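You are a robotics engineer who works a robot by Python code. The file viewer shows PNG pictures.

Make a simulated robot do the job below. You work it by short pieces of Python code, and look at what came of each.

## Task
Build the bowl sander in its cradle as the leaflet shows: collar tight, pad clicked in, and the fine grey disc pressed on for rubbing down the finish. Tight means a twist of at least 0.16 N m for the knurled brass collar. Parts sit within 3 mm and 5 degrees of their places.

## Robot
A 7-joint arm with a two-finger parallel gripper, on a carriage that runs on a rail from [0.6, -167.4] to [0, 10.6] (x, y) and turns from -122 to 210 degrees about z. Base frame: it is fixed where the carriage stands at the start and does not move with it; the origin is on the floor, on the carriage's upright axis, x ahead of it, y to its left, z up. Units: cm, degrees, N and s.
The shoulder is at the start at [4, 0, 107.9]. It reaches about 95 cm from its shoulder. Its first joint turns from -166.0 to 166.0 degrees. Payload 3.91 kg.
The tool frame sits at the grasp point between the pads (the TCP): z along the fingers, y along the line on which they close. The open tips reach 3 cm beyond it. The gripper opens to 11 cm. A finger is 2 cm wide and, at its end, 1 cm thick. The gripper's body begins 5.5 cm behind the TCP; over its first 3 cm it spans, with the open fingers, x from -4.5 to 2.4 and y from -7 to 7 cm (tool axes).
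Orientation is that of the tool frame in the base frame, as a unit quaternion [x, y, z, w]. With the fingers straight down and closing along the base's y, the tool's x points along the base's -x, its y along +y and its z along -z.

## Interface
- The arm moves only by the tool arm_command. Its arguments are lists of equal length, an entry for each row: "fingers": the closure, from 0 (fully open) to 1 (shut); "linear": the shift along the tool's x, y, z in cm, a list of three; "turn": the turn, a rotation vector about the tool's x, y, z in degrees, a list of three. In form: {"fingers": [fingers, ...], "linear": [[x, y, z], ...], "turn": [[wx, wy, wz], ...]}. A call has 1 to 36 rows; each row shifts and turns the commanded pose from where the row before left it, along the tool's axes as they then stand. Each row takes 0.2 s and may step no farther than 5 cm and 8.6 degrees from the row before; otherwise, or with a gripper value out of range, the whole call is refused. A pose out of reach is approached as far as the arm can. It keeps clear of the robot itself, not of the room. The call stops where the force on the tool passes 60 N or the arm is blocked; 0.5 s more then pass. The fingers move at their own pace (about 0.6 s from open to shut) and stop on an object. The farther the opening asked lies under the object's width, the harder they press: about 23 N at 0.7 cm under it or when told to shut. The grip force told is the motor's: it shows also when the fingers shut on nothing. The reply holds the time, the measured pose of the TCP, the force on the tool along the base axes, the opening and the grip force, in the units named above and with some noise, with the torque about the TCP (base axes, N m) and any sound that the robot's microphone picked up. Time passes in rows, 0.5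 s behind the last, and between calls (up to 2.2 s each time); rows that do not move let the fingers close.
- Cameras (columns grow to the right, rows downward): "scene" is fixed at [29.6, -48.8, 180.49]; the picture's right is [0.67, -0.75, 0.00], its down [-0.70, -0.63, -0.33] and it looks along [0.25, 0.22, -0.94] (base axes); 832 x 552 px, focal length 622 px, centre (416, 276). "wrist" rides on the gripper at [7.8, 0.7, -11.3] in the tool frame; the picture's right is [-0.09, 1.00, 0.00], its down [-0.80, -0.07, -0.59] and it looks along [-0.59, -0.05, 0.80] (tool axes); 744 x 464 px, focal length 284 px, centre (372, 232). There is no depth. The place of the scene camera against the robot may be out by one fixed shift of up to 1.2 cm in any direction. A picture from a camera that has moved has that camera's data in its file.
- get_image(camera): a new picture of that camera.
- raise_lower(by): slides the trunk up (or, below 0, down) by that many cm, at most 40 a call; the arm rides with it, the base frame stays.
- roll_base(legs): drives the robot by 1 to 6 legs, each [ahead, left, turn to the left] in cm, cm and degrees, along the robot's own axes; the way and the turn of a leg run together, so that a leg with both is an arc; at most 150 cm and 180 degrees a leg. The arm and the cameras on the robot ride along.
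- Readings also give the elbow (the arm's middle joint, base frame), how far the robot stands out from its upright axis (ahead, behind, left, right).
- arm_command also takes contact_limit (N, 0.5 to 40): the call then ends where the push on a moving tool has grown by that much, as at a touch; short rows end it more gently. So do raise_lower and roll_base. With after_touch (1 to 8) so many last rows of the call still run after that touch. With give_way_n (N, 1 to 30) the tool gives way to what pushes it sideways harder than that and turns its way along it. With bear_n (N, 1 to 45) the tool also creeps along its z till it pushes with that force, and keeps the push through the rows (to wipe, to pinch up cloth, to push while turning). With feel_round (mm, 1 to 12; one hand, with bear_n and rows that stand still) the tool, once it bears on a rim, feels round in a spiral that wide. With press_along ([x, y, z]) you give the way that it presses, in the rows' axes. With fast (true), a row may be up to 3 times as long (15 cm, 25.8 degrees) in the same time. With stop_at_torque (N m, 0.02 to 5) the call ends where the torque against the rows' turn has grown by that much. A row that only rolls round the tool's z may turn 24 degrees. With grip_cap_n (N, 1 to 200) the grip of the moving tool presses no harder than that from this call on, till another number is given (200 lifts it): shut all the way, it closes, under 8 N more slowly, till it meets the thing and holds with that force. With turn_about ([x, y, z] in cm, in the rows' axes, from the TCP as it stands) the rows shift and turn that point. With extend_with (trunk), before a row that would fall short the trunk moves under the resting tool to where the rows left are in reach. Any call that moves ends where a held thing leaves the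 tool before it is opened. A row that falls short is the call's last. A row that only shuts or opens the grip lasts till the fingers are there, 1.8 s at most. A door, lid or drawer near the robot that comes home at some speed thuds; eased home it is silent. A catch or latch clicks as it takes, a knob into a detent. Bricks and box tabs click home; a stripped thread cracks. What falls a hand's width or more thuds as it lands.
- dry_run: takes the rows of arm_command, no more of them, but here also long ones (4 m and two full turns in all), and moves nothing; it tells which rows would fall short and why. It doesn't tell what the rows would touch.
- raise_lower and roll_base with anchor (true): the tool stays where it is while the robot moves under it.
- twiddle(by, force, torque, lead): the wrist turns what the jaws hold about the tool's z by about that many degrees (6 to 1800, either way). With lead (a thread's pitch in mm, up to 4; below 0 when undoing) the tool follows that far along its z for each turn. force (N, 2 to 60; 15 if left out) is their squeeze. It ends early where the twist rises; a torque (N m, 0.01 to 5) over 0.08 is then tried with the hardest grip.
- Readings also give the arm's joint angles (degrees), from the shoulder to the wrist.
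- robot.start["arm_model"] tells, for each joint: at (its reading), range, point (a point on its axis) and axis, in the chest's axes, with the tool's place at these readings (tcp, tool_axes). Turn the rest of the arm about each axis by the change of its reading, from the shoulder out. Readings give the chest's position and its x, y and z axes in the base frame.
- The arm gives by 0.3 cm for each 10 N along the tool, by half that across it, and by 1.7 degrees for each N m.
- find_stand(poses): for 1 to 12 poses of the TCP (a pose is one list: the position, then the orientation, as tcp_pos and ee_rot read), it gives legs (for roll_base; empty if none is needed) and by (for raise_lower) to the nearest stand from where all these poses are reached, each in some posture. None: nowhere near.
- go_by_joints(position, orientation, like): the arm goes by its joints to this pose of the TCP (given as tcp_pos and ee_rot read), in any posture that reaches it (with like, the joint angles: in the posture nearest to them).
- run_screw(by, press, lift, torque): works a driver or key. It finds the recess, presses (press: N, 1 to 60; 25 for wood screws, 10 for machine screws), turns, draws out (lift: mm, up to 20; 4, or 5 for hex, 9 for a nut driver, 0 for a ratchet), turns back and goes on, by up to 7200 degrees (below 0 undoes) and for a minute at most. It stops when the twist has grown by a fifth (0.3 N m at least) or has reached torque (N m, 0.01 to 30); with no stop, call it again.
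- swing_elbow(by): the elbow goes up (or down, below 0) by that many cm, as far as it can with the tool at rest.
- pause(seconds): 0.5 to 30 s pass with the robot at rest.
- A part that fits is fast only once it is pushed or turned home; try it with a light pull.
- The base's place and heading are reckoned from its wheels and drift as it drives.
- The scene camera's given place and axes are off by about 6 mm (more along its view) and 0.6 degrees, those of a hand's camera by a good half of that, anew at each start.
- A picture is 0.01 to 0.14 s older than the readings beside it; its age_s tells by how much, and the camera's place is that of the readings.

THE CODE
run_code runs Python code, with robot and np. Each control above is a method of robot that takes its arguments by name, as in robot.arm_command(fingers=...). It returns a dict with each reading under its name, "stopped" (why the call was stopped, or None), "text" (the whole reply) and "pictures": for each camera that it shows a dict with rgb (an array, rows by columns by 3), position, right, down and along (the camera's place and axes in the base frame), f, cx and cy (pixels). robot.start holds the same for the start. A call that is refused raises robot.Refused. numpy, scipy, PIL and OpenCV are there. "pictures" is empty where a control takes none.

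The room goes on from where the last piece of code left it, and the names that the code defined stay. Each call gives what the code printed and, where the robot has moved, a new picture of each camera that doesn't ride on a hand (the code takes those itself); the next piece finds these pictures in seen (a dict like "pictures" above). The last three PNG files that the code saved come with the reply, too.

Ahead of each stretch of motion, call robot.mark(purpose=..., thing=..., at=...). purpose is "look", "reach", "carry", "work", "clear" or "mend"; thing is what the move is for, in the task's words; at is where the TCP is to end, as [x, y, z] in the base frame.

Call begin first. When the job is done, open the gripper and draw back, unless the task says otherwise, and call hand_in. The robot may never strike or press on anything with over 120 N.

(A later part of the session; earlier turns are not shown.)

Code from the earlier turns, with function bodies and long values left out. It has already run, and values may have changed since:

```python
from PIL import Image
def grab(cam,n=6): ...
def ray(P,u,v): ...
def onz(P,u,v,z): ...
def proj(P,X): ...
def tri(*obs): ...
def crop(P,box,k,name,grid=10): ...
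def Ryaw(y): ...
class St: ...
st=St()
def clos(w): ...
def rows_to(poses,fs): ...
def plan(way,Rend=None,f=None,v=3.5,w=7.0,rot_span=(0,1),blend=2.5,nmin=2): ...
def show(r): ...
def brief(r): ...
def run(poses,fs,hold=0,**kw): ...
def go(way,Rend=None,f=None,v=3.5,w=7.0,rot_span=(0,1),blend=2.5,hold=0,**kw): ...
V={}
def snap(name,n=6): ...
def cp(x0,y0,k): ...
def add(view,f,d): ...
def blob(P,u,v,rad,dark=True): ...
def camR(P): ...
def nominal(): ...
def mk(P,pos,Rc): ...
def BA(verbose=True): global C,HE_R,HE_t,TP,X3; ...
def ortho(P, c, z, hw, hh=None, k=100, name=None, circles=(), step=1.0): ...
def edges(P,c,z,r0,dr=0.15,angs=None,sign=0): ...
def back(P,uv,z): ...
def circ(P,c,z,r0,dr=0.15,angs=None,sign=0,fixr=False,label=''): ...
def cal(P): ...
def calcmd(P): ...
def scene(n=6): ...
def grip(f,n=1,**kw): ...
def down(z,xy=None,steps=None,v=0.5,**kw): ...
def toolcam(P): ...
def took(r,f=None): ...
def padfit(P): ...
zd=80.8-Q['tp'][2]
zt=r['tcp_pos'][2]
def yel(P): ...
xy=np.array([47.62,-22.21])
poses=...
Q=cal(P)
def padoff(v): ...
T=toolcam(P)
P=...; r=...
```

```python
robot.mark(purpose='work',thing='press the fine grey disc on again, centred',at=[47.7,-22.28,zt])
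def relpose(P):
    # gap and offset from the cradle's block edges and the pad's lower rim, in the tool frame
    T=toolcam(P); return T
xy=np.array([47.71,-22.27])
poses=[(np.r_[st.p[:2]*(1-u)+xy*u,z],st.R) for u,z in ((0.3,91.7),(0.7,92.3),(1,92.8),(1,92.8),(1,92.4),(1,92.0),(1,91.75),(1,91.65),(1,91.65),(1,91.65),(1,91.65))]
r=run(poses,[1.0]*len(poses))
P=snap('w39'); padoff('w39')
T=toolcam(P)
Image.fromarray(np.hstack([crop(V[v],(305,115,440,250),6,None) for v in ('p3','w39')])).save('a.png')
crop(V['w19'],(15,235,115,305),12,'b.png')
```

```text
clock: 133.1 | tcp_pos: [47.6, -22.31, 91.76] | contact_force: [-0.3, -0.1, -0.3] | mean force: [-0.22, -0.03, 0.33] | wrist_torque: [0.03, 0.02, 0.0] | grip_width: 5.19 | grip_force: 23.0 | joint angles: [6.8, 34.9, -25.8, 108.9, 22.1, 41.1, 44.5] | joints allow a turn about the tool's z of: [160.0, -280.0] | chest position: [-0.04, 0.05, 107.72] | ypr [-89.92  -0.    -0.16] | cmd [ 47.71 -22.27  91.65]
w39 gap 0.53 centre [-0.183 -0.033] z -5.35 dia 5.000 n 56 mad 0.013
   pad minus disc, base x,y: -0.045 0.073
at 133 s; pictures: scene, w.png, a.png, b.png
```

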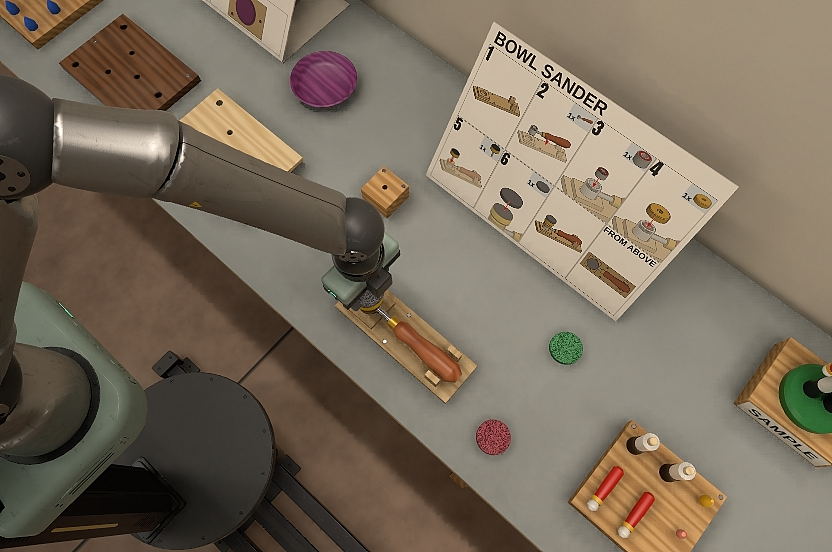

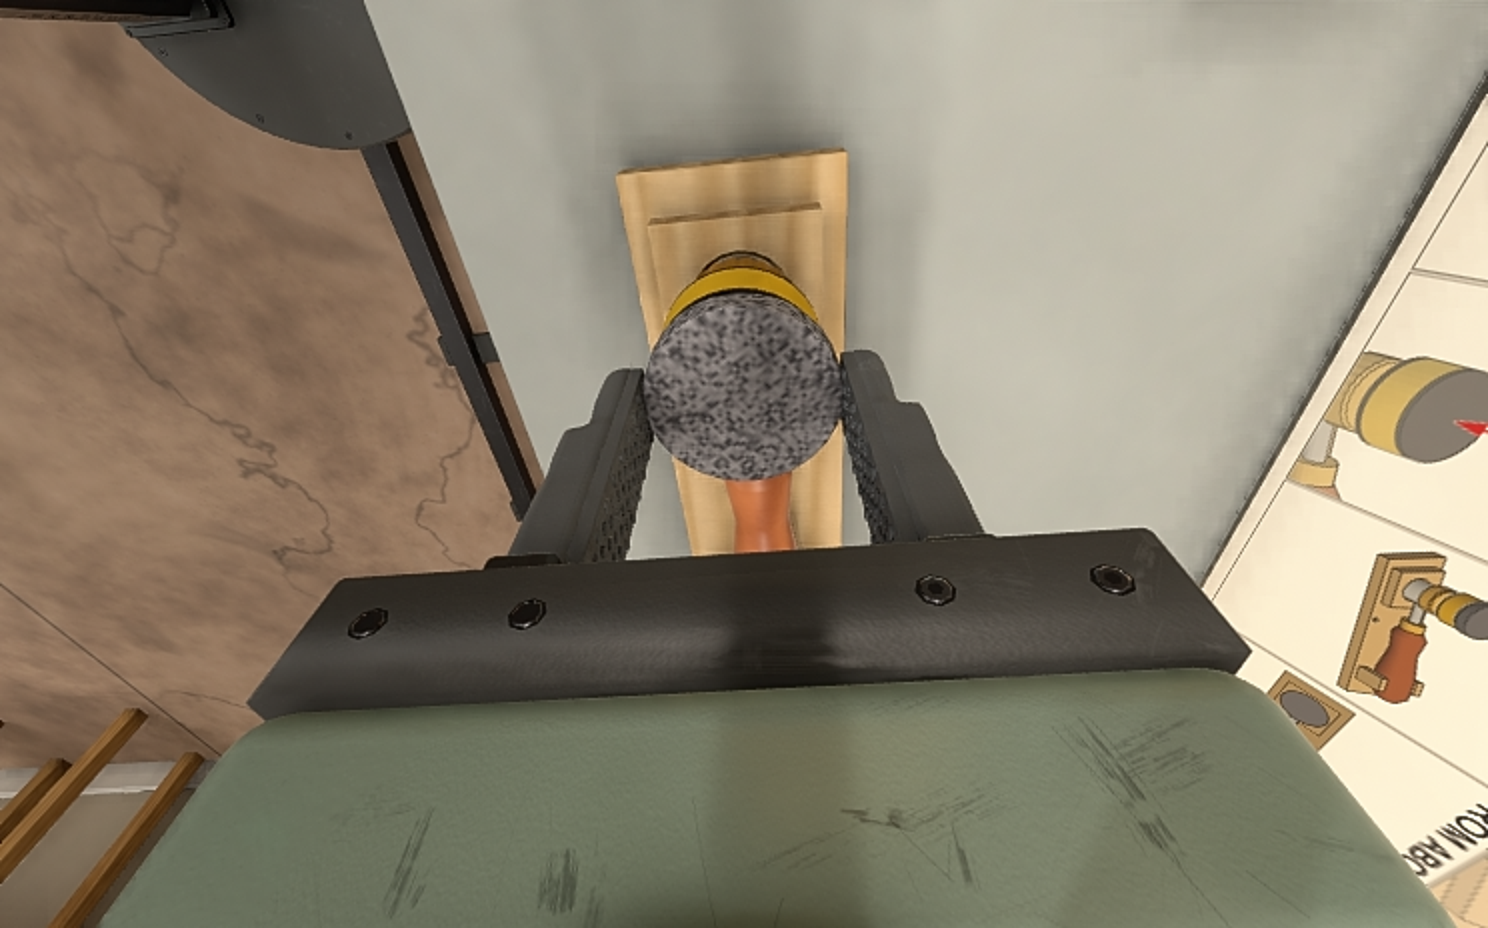

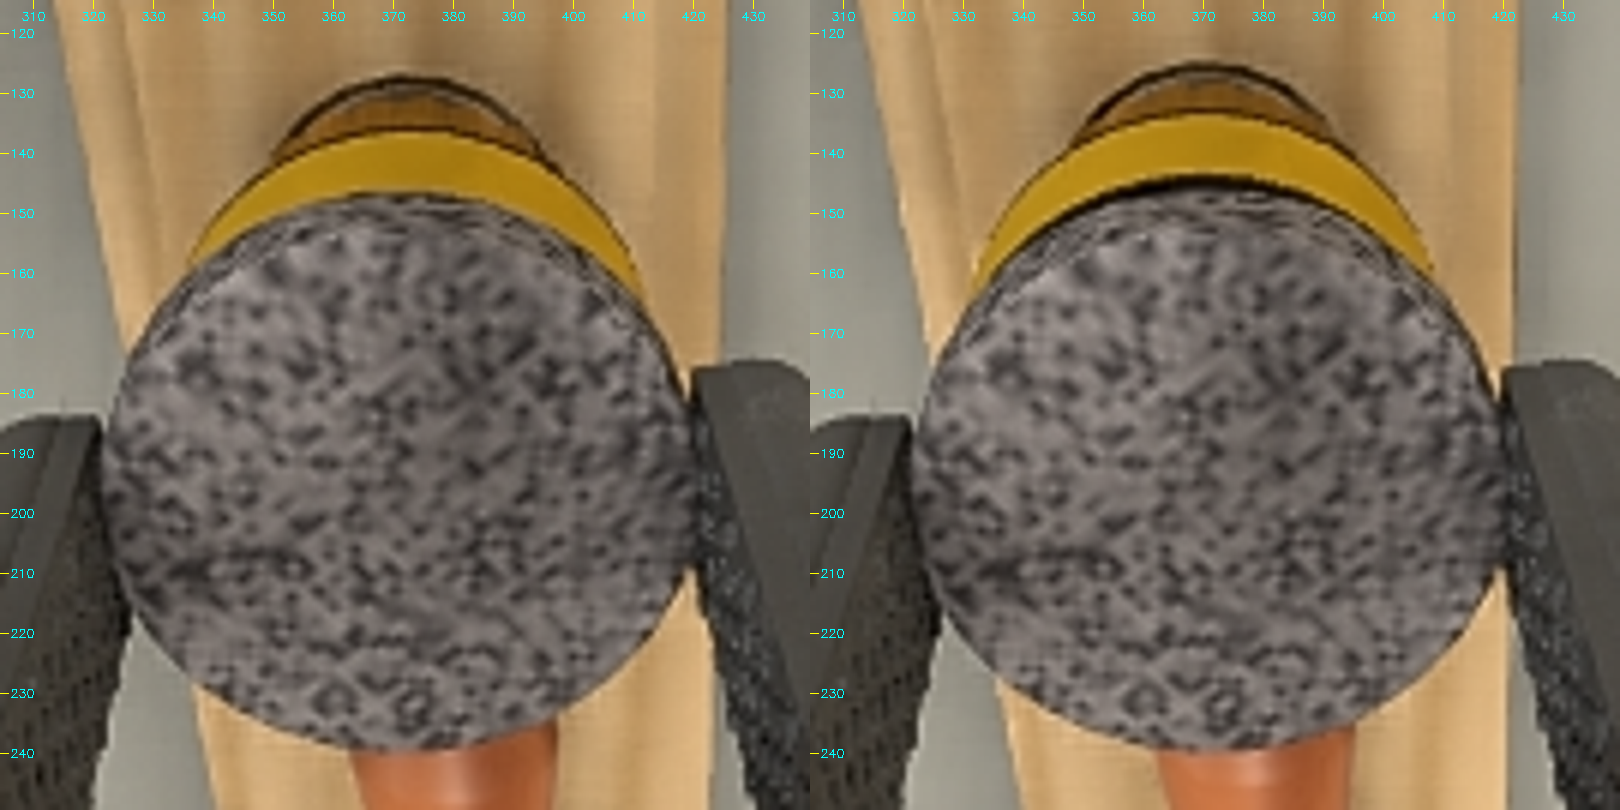

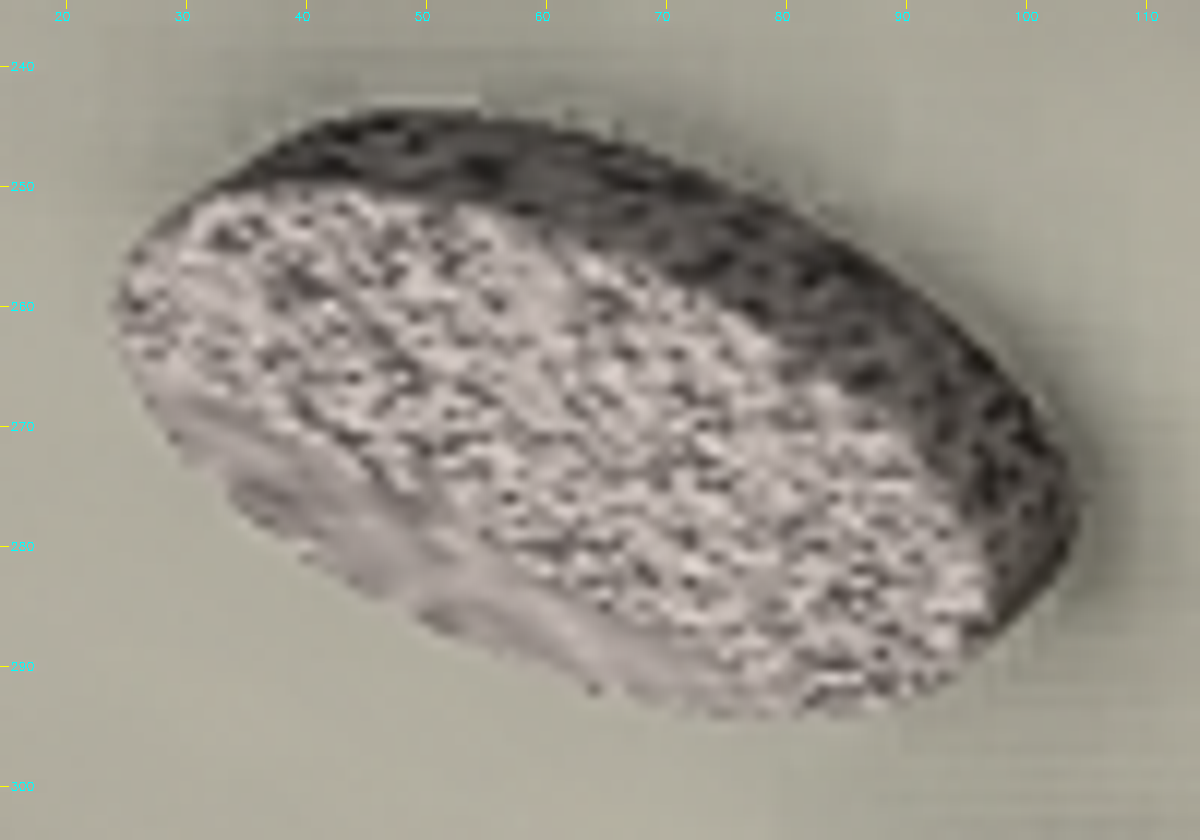

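```python
r=down(91.3,(47.69,-22.235),steps=[91.55,91.45,91.37,91.3,91.3,91.3])
P=snap('w40'); padoff('w40')
Image.fromarray(np.hstack([crop(V[v],(305,115,440,250),6,None) for v in ('w39','w40')])).save('a.png')
```

```text
clock: 134.4 | tcp_pos: [47.64, -22.18, 91.43] | contact_force: [0.6, -0.4, 0.3] | mean force: [-0.7, -0.16, -0.17] | wrist_torque: [0.0, 0.03, -0.02] | grip_width: 5.19 | grip_force: 22.9 | joint angles: [6.8, 35.1, -25.6, 109.1, 22.3, 40.6, 44.4] | joints allow a turn about the tool's z of: [160.0, -280.0] | chest position: [-0.05, 0.05, 107.72] | ypr [-89.92  -0.    -0.16] | cmd [ 47.69 -22.24  91.3 ]
w40 gap 0.29 centre [-0.035 -0.018] z -5.11 dia 5.000 n 57 mad 0.012
   pad minus disc, base x,y: -0.03 -0.075
at 134 s; pictures: scene, w.png, a.png
```

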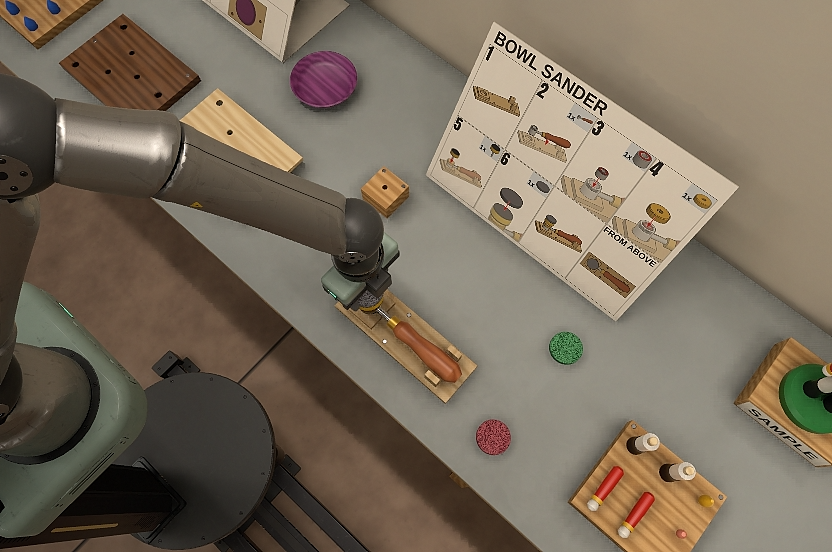

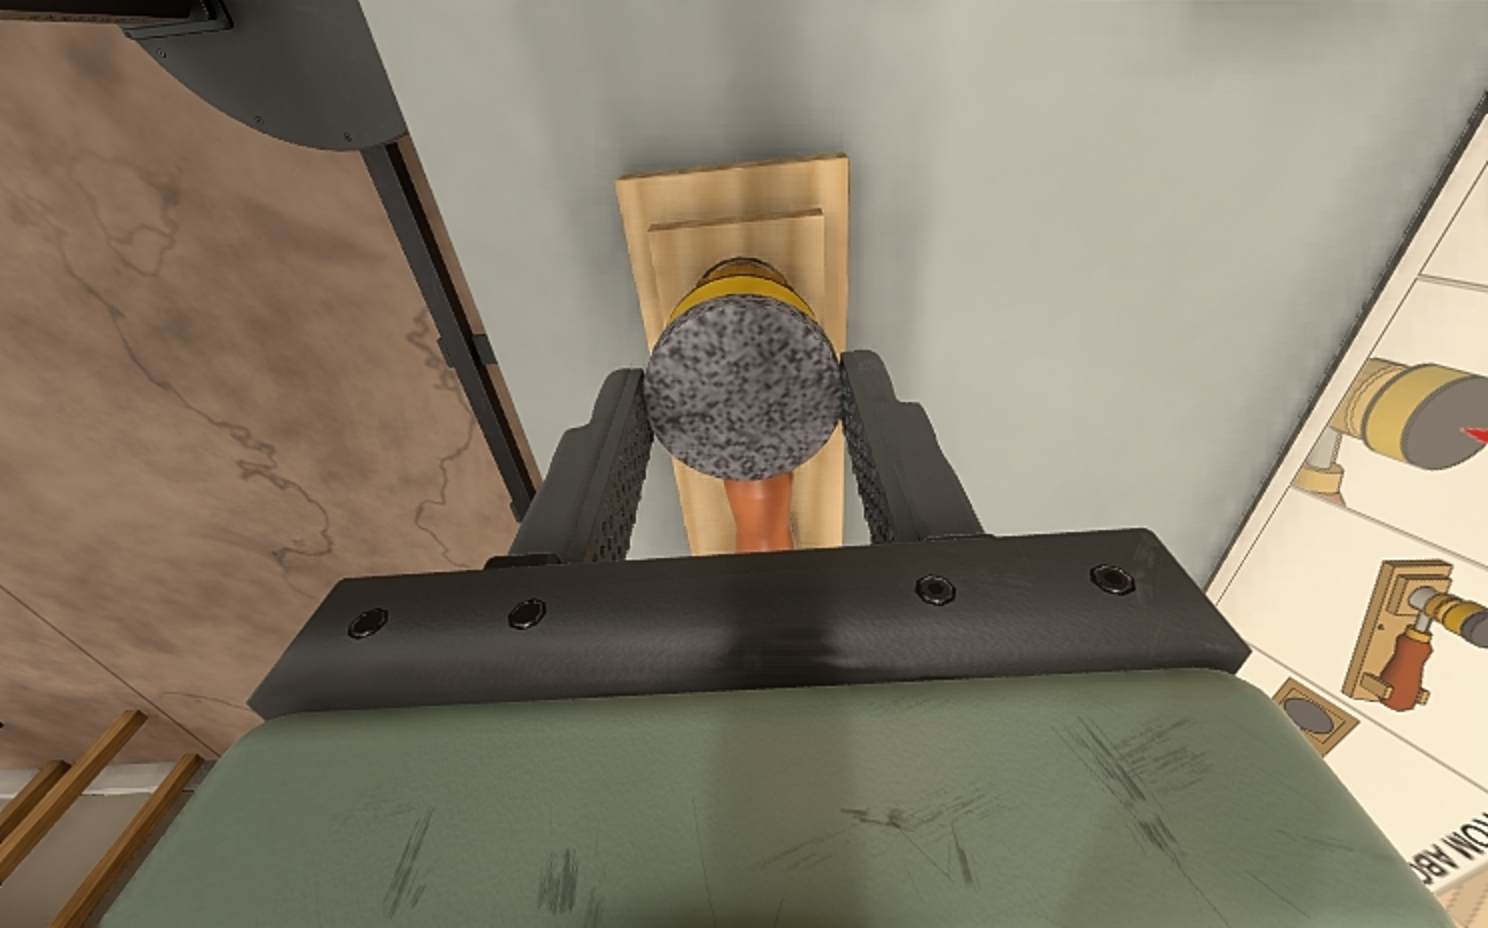

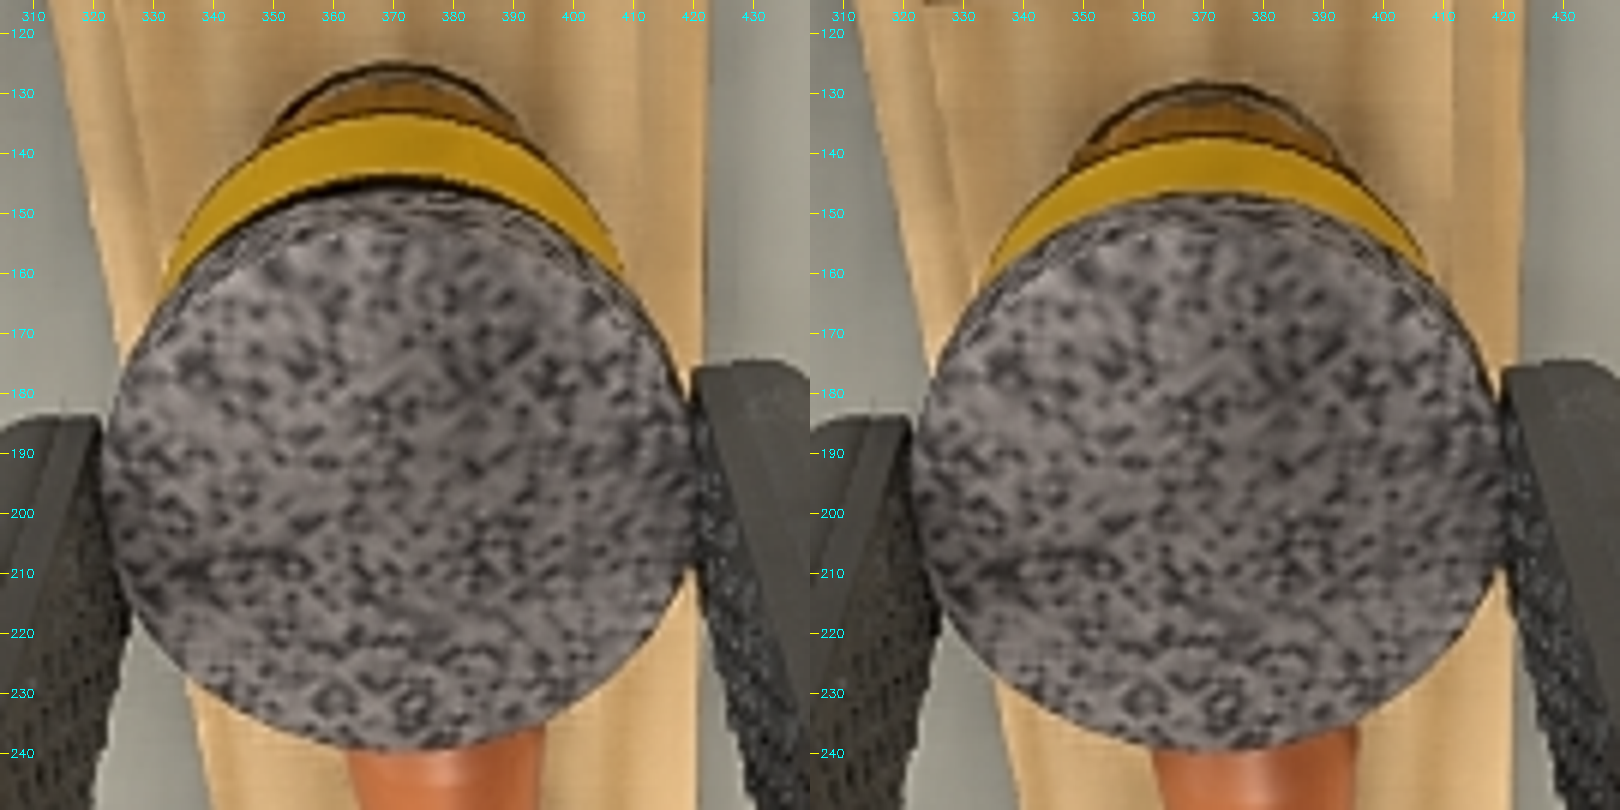

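```python
r=down(90.95,steps=[91.2,91.1,91.02,90.95,90.95,90.95])
P=snap('w41'); 
def padoff0(v):
    T=toolcam(V[v]); x=circ(T,(-0.1,-0.02),-4.82,2.5,0.13,sign=-1,angs=range(122,239,2),fixr=True,label=v)
    print('   pad minus disc (in touch), base x,y:',round(x[1]-0.012,3),round(-(x[0]+0.11),3))
padoff0('w41')
Image.fromarray(np.hstack([crop(V[v],(305,115,440,250),6,None) for v in ('w40','w41')])).save('a.png')
```

```text
clock: 135.7 | tcp_pos: [47.71, -22.24, 91.27] | contact_force: [-0.4, 2.1, 5.7] | mean force: [-1.57, 1.53, 5.93] | wrist_torque: [0.05, 0.06, -0.02] | grip_width: 5.19 | grip_force: 23.7 | joint angles: [7.0, 35.5, -25.4, 108.9, 22.5, 40.6, 44.3] | joints allow a turn about the tool's z of: [160.0, -280.0] | chest position: [-0.08, 0.08, 107.72] | ypr [-89.92   0.16  -0.  ] | cmd [ 47.69 -22.24  90.95]
w41 centre [-0.051 -0.018] z -4.82 dia 5.000 n 57 mad 0.010
   pad minus disc (in touch), base x,y: -0.03 -0.059
at 136 s; pictures: scene, w.png, a.png
```

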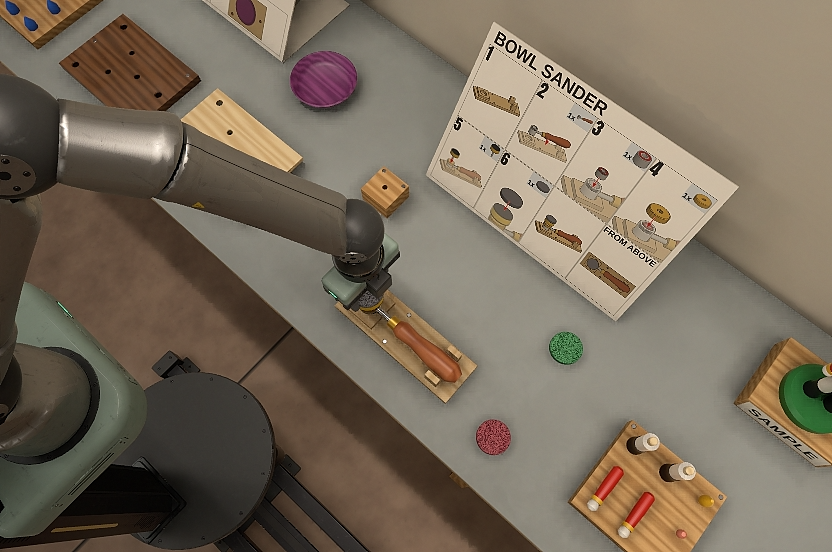

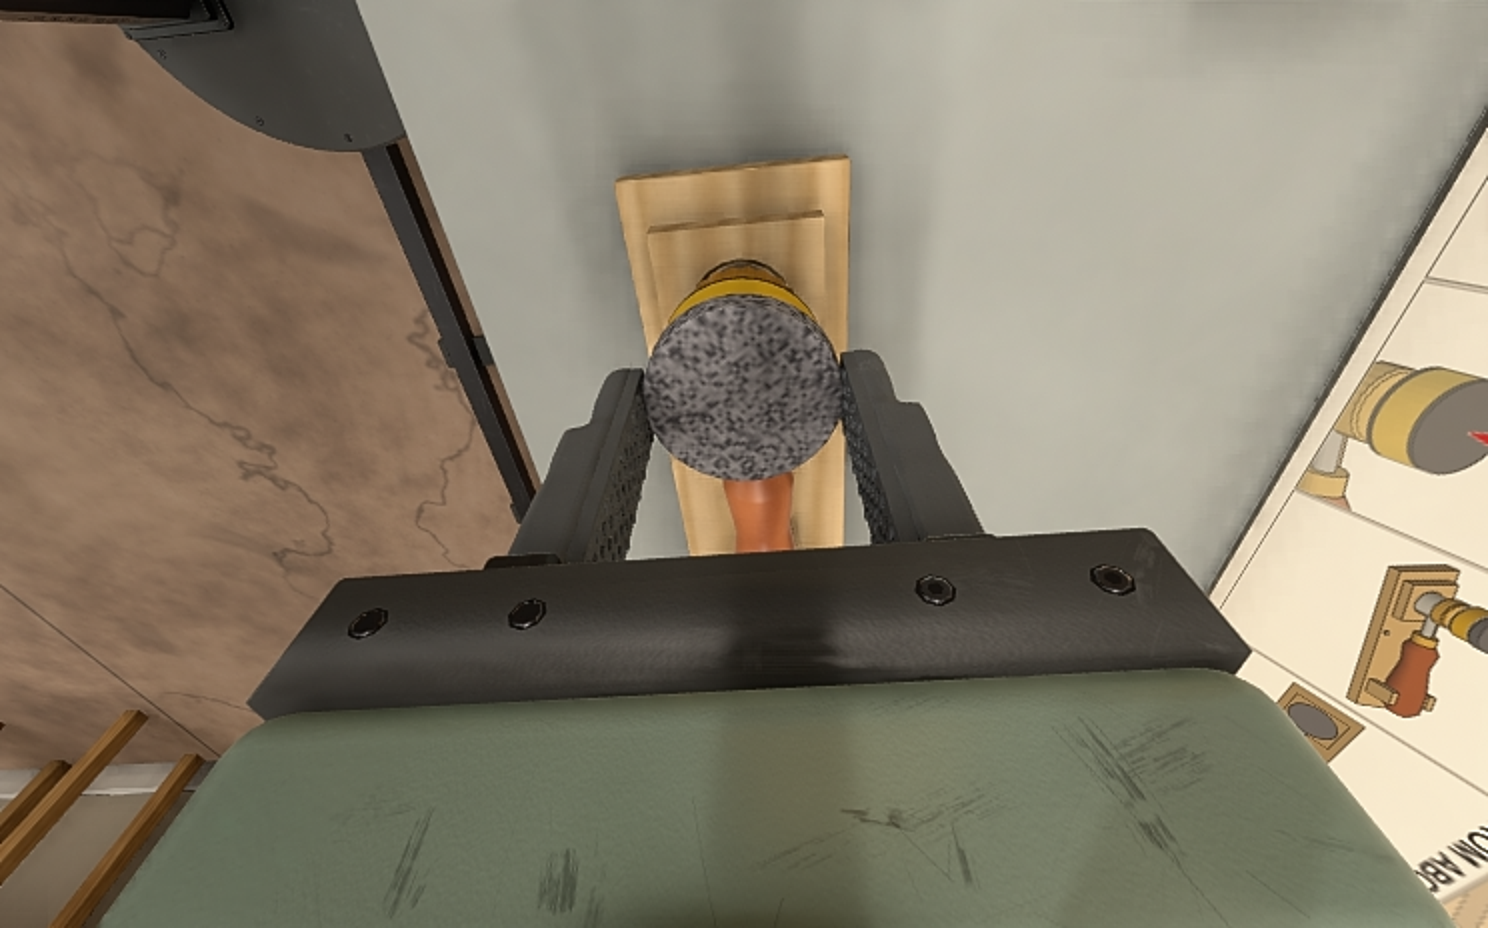

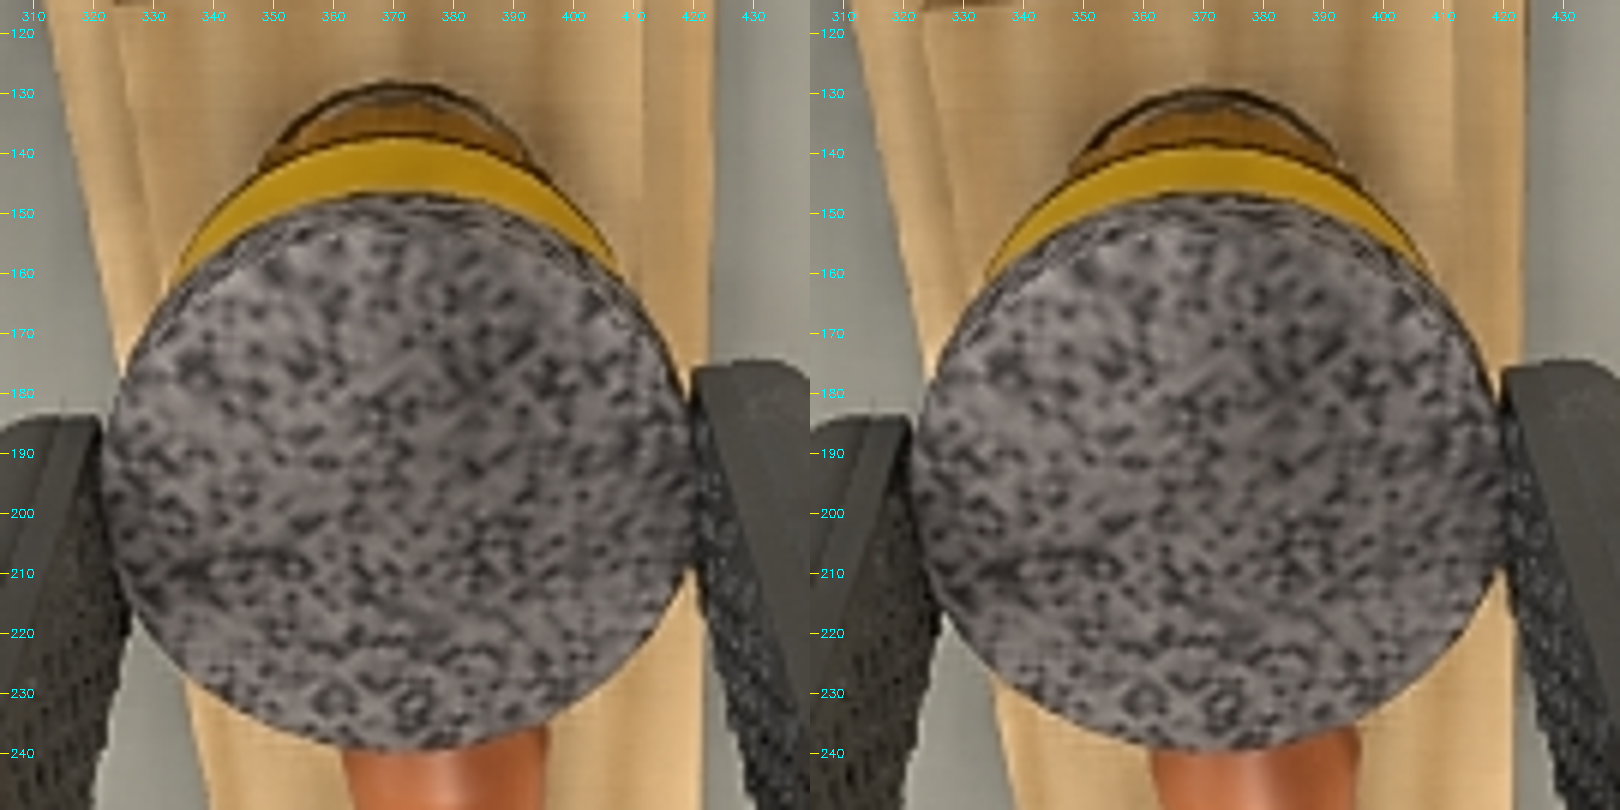

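```python
r=down(90.1,steps=[90.7,90.45,90.25,90.1,90.1,90.1,90.1,90.1,90.1])
P=snap('w42'); padoff0('w42'); circ(toolcam(P),(0,0),zd,2.68,0.12,sign=1,angs=range(-70,71,3),label=' disc far (tool)')
robot.mark(purpose='work',thing='check the fine grey disc with a light pull',at=[47.69,-22.24,91.3])
r=down(91.22,steps=[90.5,90.85,91.1,91.22,91.22,91.22,91.22,91.22])
P=snap('q',3); padoff0('q')
for i,z in enumerate((91.31,91.4)):
    if r['mean force'][2]<-1.2: break
    r=down(z,steps=[z]*5)
    P=snap('q%d'%i,3); padoff0('q%d'%i)
Image.fromarray(np.hstack([crop(P_,(305,115,440,250),6,None) for P_ in (V['w42'],P)])).save('a.png')
```

```text
clock: 137.6 | tcp_pos: [47.72, -22.25, 91.24] | contact_force: [-3.6, 4.4, 27.4] | mean force: [-3.97, 3.88, 27.33] | wrist_torque: [0.12, 0.14, 0.0] | grip_width: 5.19 | grip_force: 23.0 | joint angles: [7.2, 35.7, -25.2, 108.8, 22.6, 40.5, 44.1] | joints allow a turn about the tool's z of: [160.0, -280.0] | chest position: [-0.09, 0.0, 107.84] | ypr [-89.92  -0.08  -0.08] | cmd [ 47.69 -22.24  90.1 ]
w42 centre [-0.046 -0.025] z -4.82 dia 5.000 n 56 mad 0.012
   pad minus disc (in touch), base x,y: -0.037 -0.064
 disc far (tool) centre [-0.044 -0.002] z -2.31 dia 5.392 n 45 mad 0.009
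clock: 139.3 | tcp_pos: [47.57, -22.12, 91.22] | contact_force: [0.2, 0.0, -1.2] | mean force: [0.03, 0.09, -0.12] | wrist_torque: [0.0, 0.0, 0.02] | grip_width: 5.19 | grip_force: 23.2 | joint angles: [6.9, 35.2, -25.5, 109.1, 22.4, 40.5, 44.4] | joints allow a turn about the tool's z of: [160.0, -290.0] | chest position: [0.03, 0.03, 107.83] | ypr [-89.92  -0.    -0.16] | cmd [ 47.69 -22.24  91.22]
q centre [-0.056 -0.002] z -4.82 dia 5.000 n 57 mad 0.013
   pad minus disc (in touch), base x,y: -0.014 -0.054
clock: 140.4 | tcp_pos: [47.57, -22.12, 91.23] | contact_force: [-0.3, 0.5, 0.1] | mean force: [0.09, -0.17, 0.03] | wrist_torque: [0.01, -0.01, 0.0] | grip_width: 5.19 | grip_force: 22.9 | joint angles: [6.9, 35.2, -25.5, 109.1, 22.4, 40.5, 44.4] | joints allow a turn about the tool's z of: [160.0, -280.0] | chest position: [0.03, 0.03, 107.83] | ypr [-89.92  -0.    -0.16] | cmd [ 47.69 -22.24  91.31]
q0 centre [-0.057 -0.002] z -4.82 dia 5.000 n 58 mad 0.014
   pad minus disc (in touch), base x,y: -0.014 -0.053
clock: 141.5 | tcp_pos: [47.55, -22.37, 91.45] | contact_force: [0.0, 0.4, 0.9] | mean force: [-0.42, 0.0, 0.04] | wrist_torque: [-0.01, -0.02, 0.0] | grip_width: 5.19 | grip_force: 22.8 | joint angles: [7.0, 35.2, -25.5, 109.0, 22.3, 40.7, 44.3] | joints allow a turn about the tool's z of: [160.0, -280.0] | chest position: [0.03, 0.03, 107.83] | ypr [-89.92  -0.    -0.16] | cmd [ 47.69 -22.24  91.4 ]
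q1 centre [-0.227  0.014] z -4.82 dia 5.000 n 58 mad 0.016
   pad minus disc (in touch), base x,y: 0.002 0.117
at 142 s; pictures: scene, w.png, a.png
```

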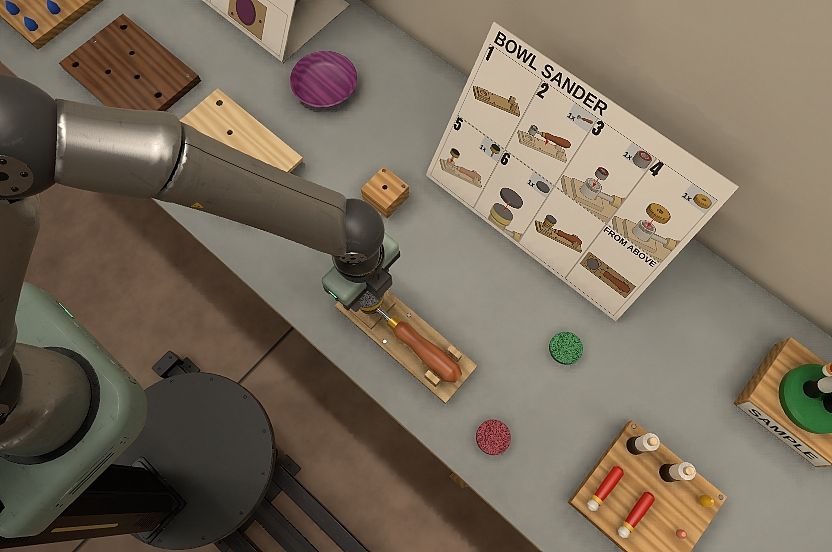

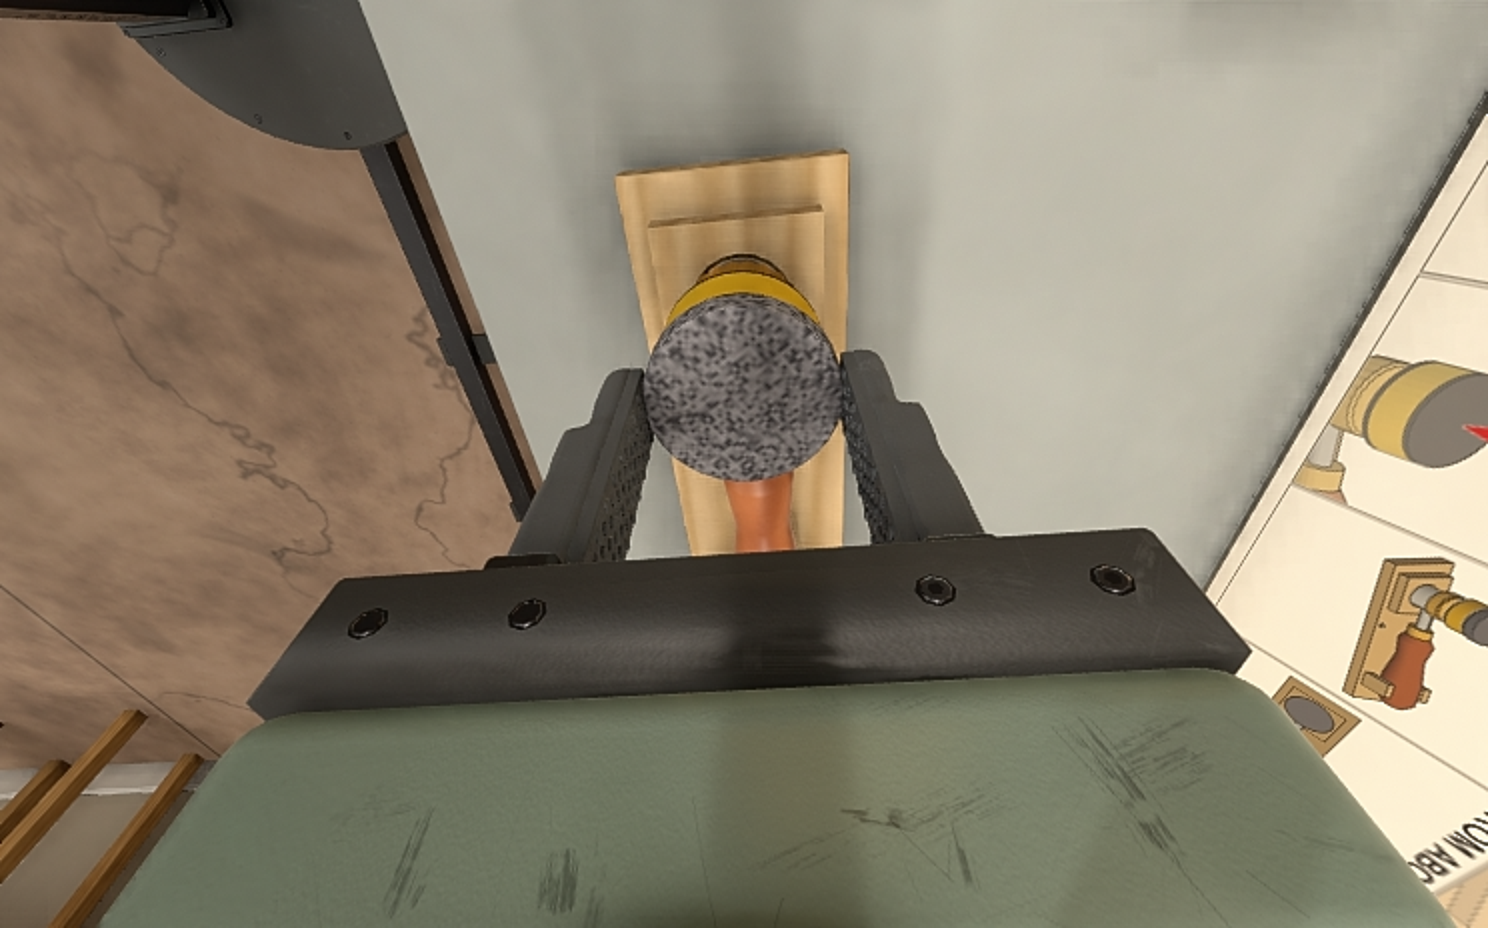

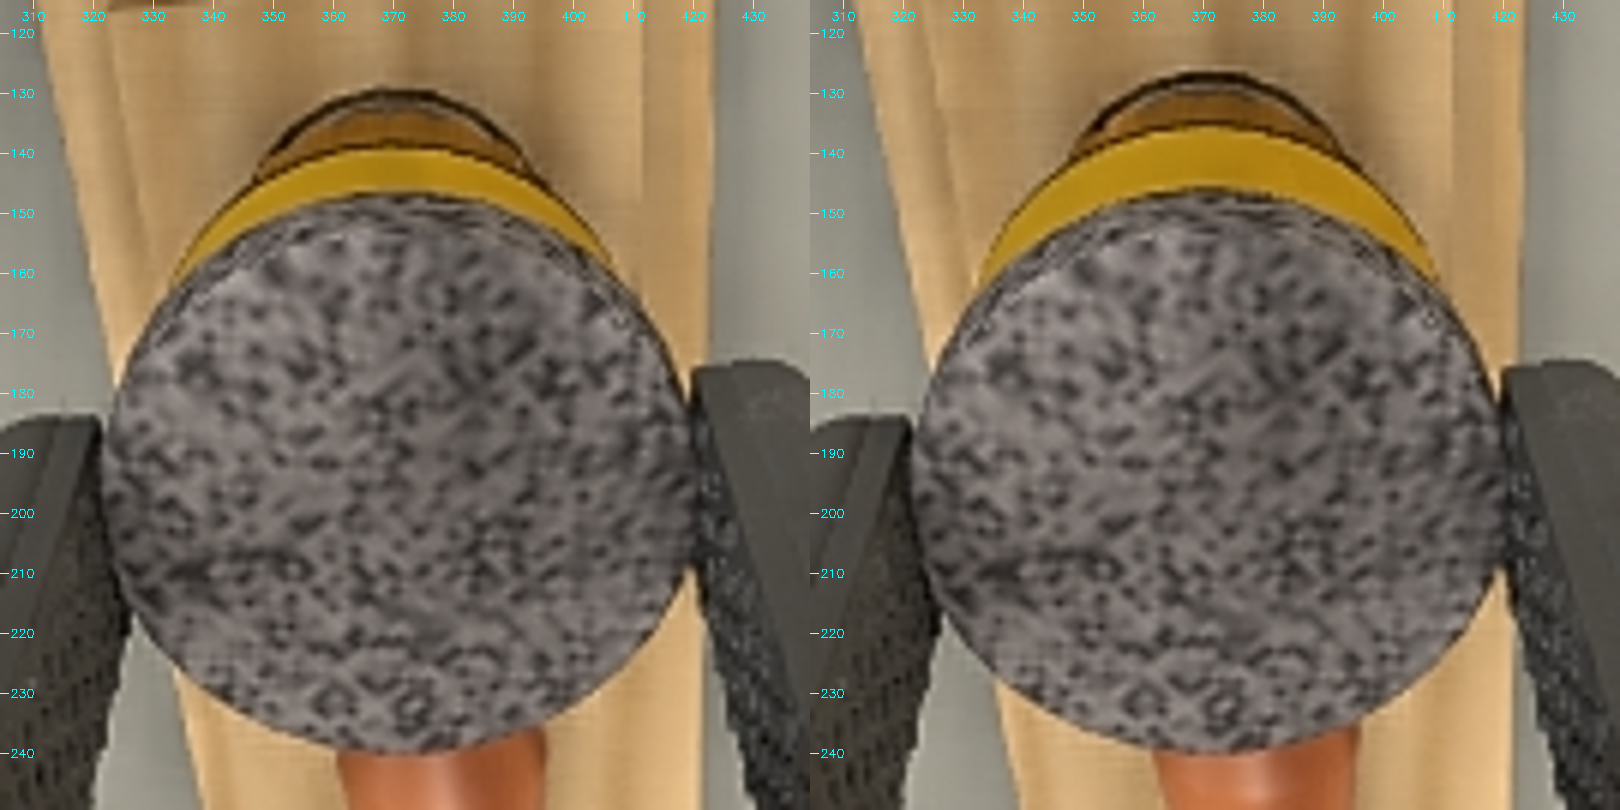

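```python
robot.mark(purpose='carry',thing='fine grey disc onto the pad',at=[47.69,-22.24,91.15])
r=down(90.95,steps=[91.3,91.2,91.1,91.02,90.95,90.95,90.95])
P=snap('w43'); padoff0('w43')
crop(P,(305,115,440,250),6,'a.png')
```

```text
clock: 143.0 | tcp_pos: [47.69, -22.3, 91.15] | contact_force: [0.1, 0.4, 5.0] | mean force: [-0.57, 0.28, 4.76] | wrist_torque: [-0.01, -0.04, -0.01] | grip_width: 5.19 | grip_force: 23.0 | joint angles: [7.1, 35.5, -25.3, 109.0, 22.5, 40.3, 44.2] | joints allow a turn about the tool's z of: [160.0, -280.0] | chest position: [0.0, 0.04, 107.83] | ypr [-89.92  -0.08  -0.08] | cmd [ 47.69 -22.24  90.95]
w43 centre [-0.055 -0.087] z -4.82 dia 5.000 n 54 mad 0.009
   pad minus disc (in touch), base x,y: -0.099 -0.055
at 143 s; pictures: scene, w.png, a.png
```

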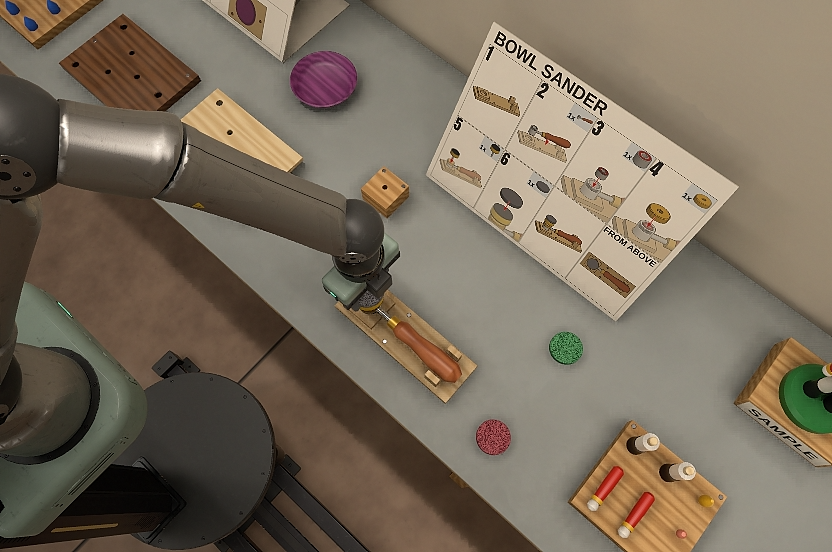

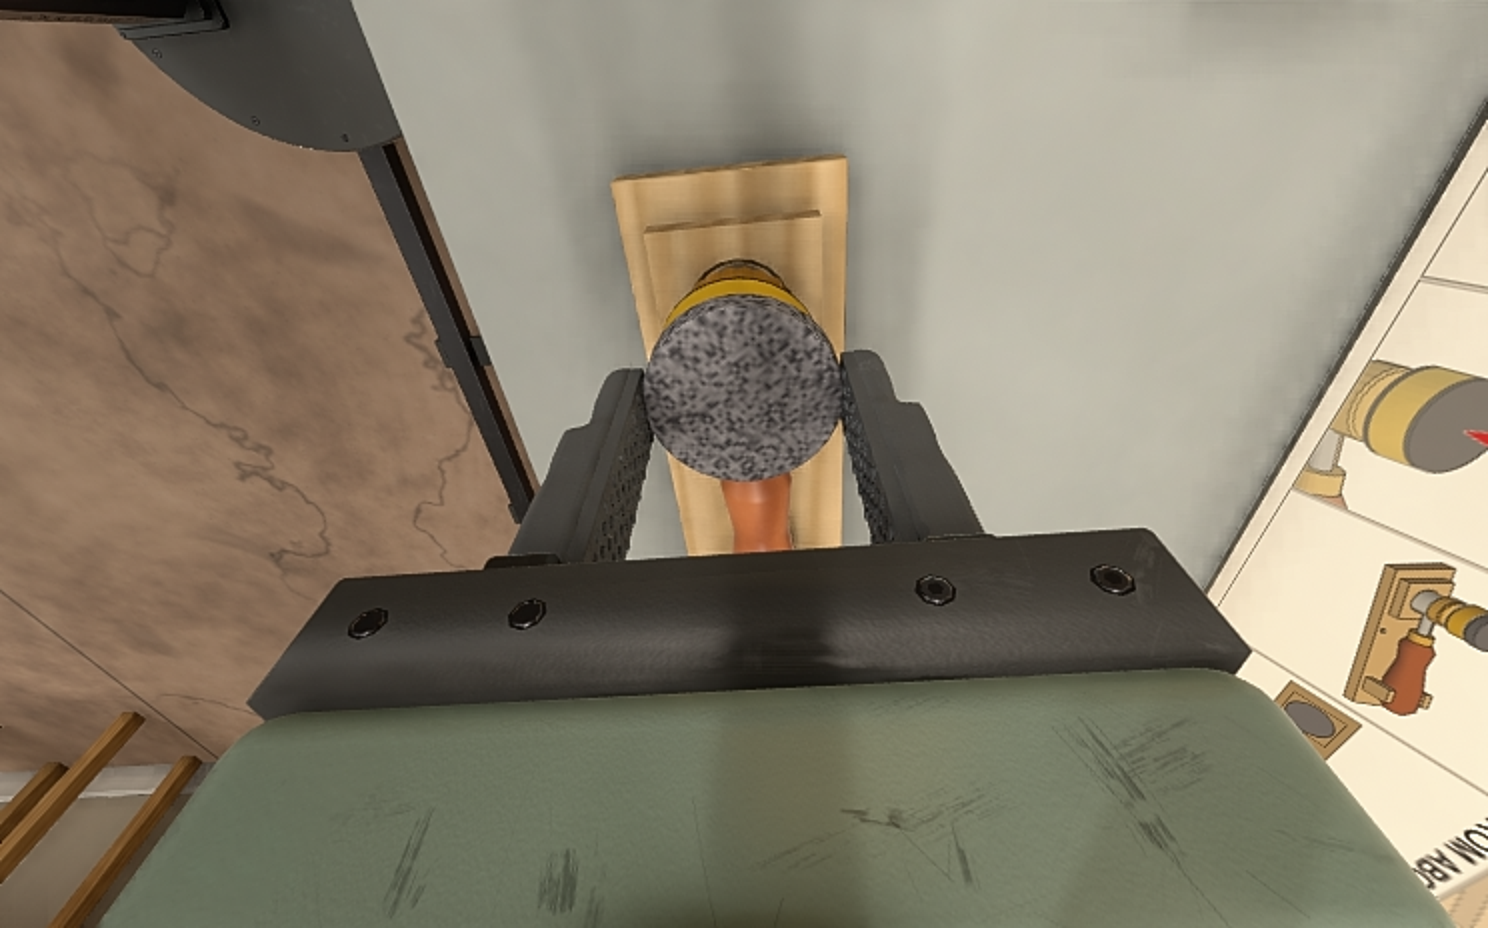

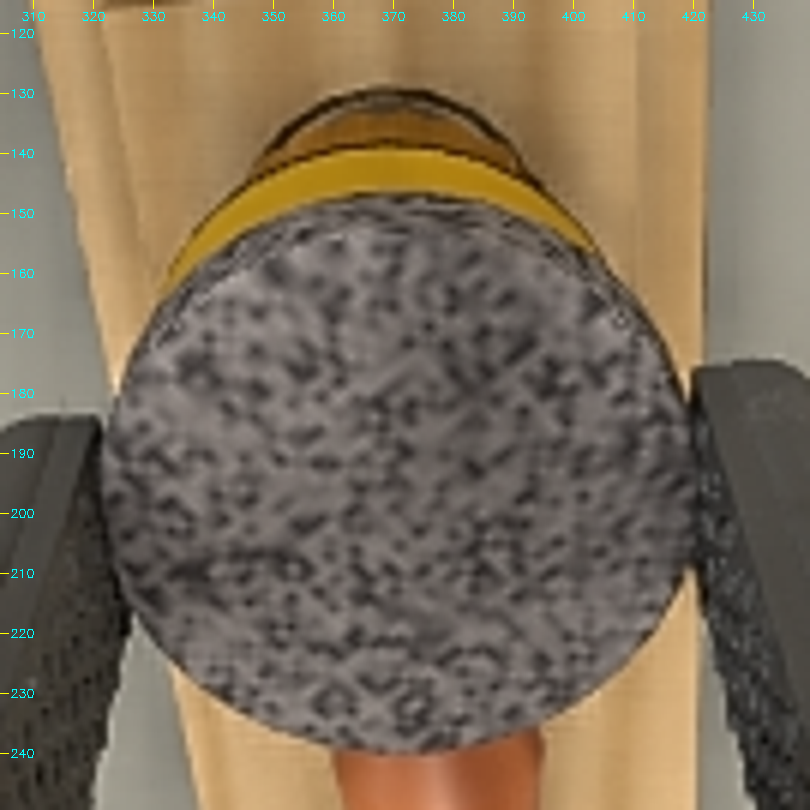

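```python
robot.mark(purpose='clear',thing='fine grey disc',at=[47.66,-22.25,92.6])
r=grip(clos(6.8),2)
P=snap('w44'); T=toolcam(P)
circ(T,(0,0),zd+0.15,2.68,0.15,sign=1,angs=range(-70,71,3),label=' disc far (tool)')
robot.mark(purpose='work',thing='press the fine grey disc on with the fingertips',at=[47.66,-22.25,91.8])
poses=[(np.array([47.67,-22.25,z]),st.R) for z in (91.3,91.9,92.4,92.6,92.6,92.6)]
r=run(poses,[clos(6.8)]*5+[clos(1.6)])
P=snap('w45')
Image.fromarray(np.hstack([crop(V[v],(305,115,440,250),6,None) for v in ('w44','w45')])).save('a.png')
```

```text
clock: 144.2 | tcp_pos: [47.69, -22.29, 91.16] | contact_force: [0.2, -0.1, 0.1] | mean force: [-0.06, 0.12, 0.05] | wrist_torque: [-0.01, 0.0, 0.01] | grip_width: 6.82 | grip_force: 0.0 | joint angles: [7.0, 35.4, -25.3, 109.0, 22.5, 40.3, 44.3] | joints allow a turn about the tool's z of: [160.0, -280.0] | chest position: [0.03, 0.03, 107.83] | ypr [-89.92  -0.08  -0.08] | cmd [ 47.69 -22.24  90.95]
 disc far (tool) centre [-0.111 -0.006] z -2.16 dia 5.303 n 44 mad 0.009
clock: 145.9 | tcp_pos: [47.47, -22.38, 92.74] | contact_force: [-0.5, 0.8, -0.2] | mean force: [0.02, -0.23, -0.2] | wrist_torque: [-0.02, 0.04, 0.03] | grip_width: 1.6 | grip_force: 0.0 | joint angles: [6.5, 33.9, -26.2, 108.9, 21.5, 41.9, 44.8] | joints allow a turn about the tool's z of: [160.0, -280.0] | chest position: [0.03, 0.03, 107.83] | ypr [-89.92  -0.08  -0.08] | cmd [ 47.67 -22.25  92.6 ]
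at 146 s; pictures: scene, w.png, a.png
```

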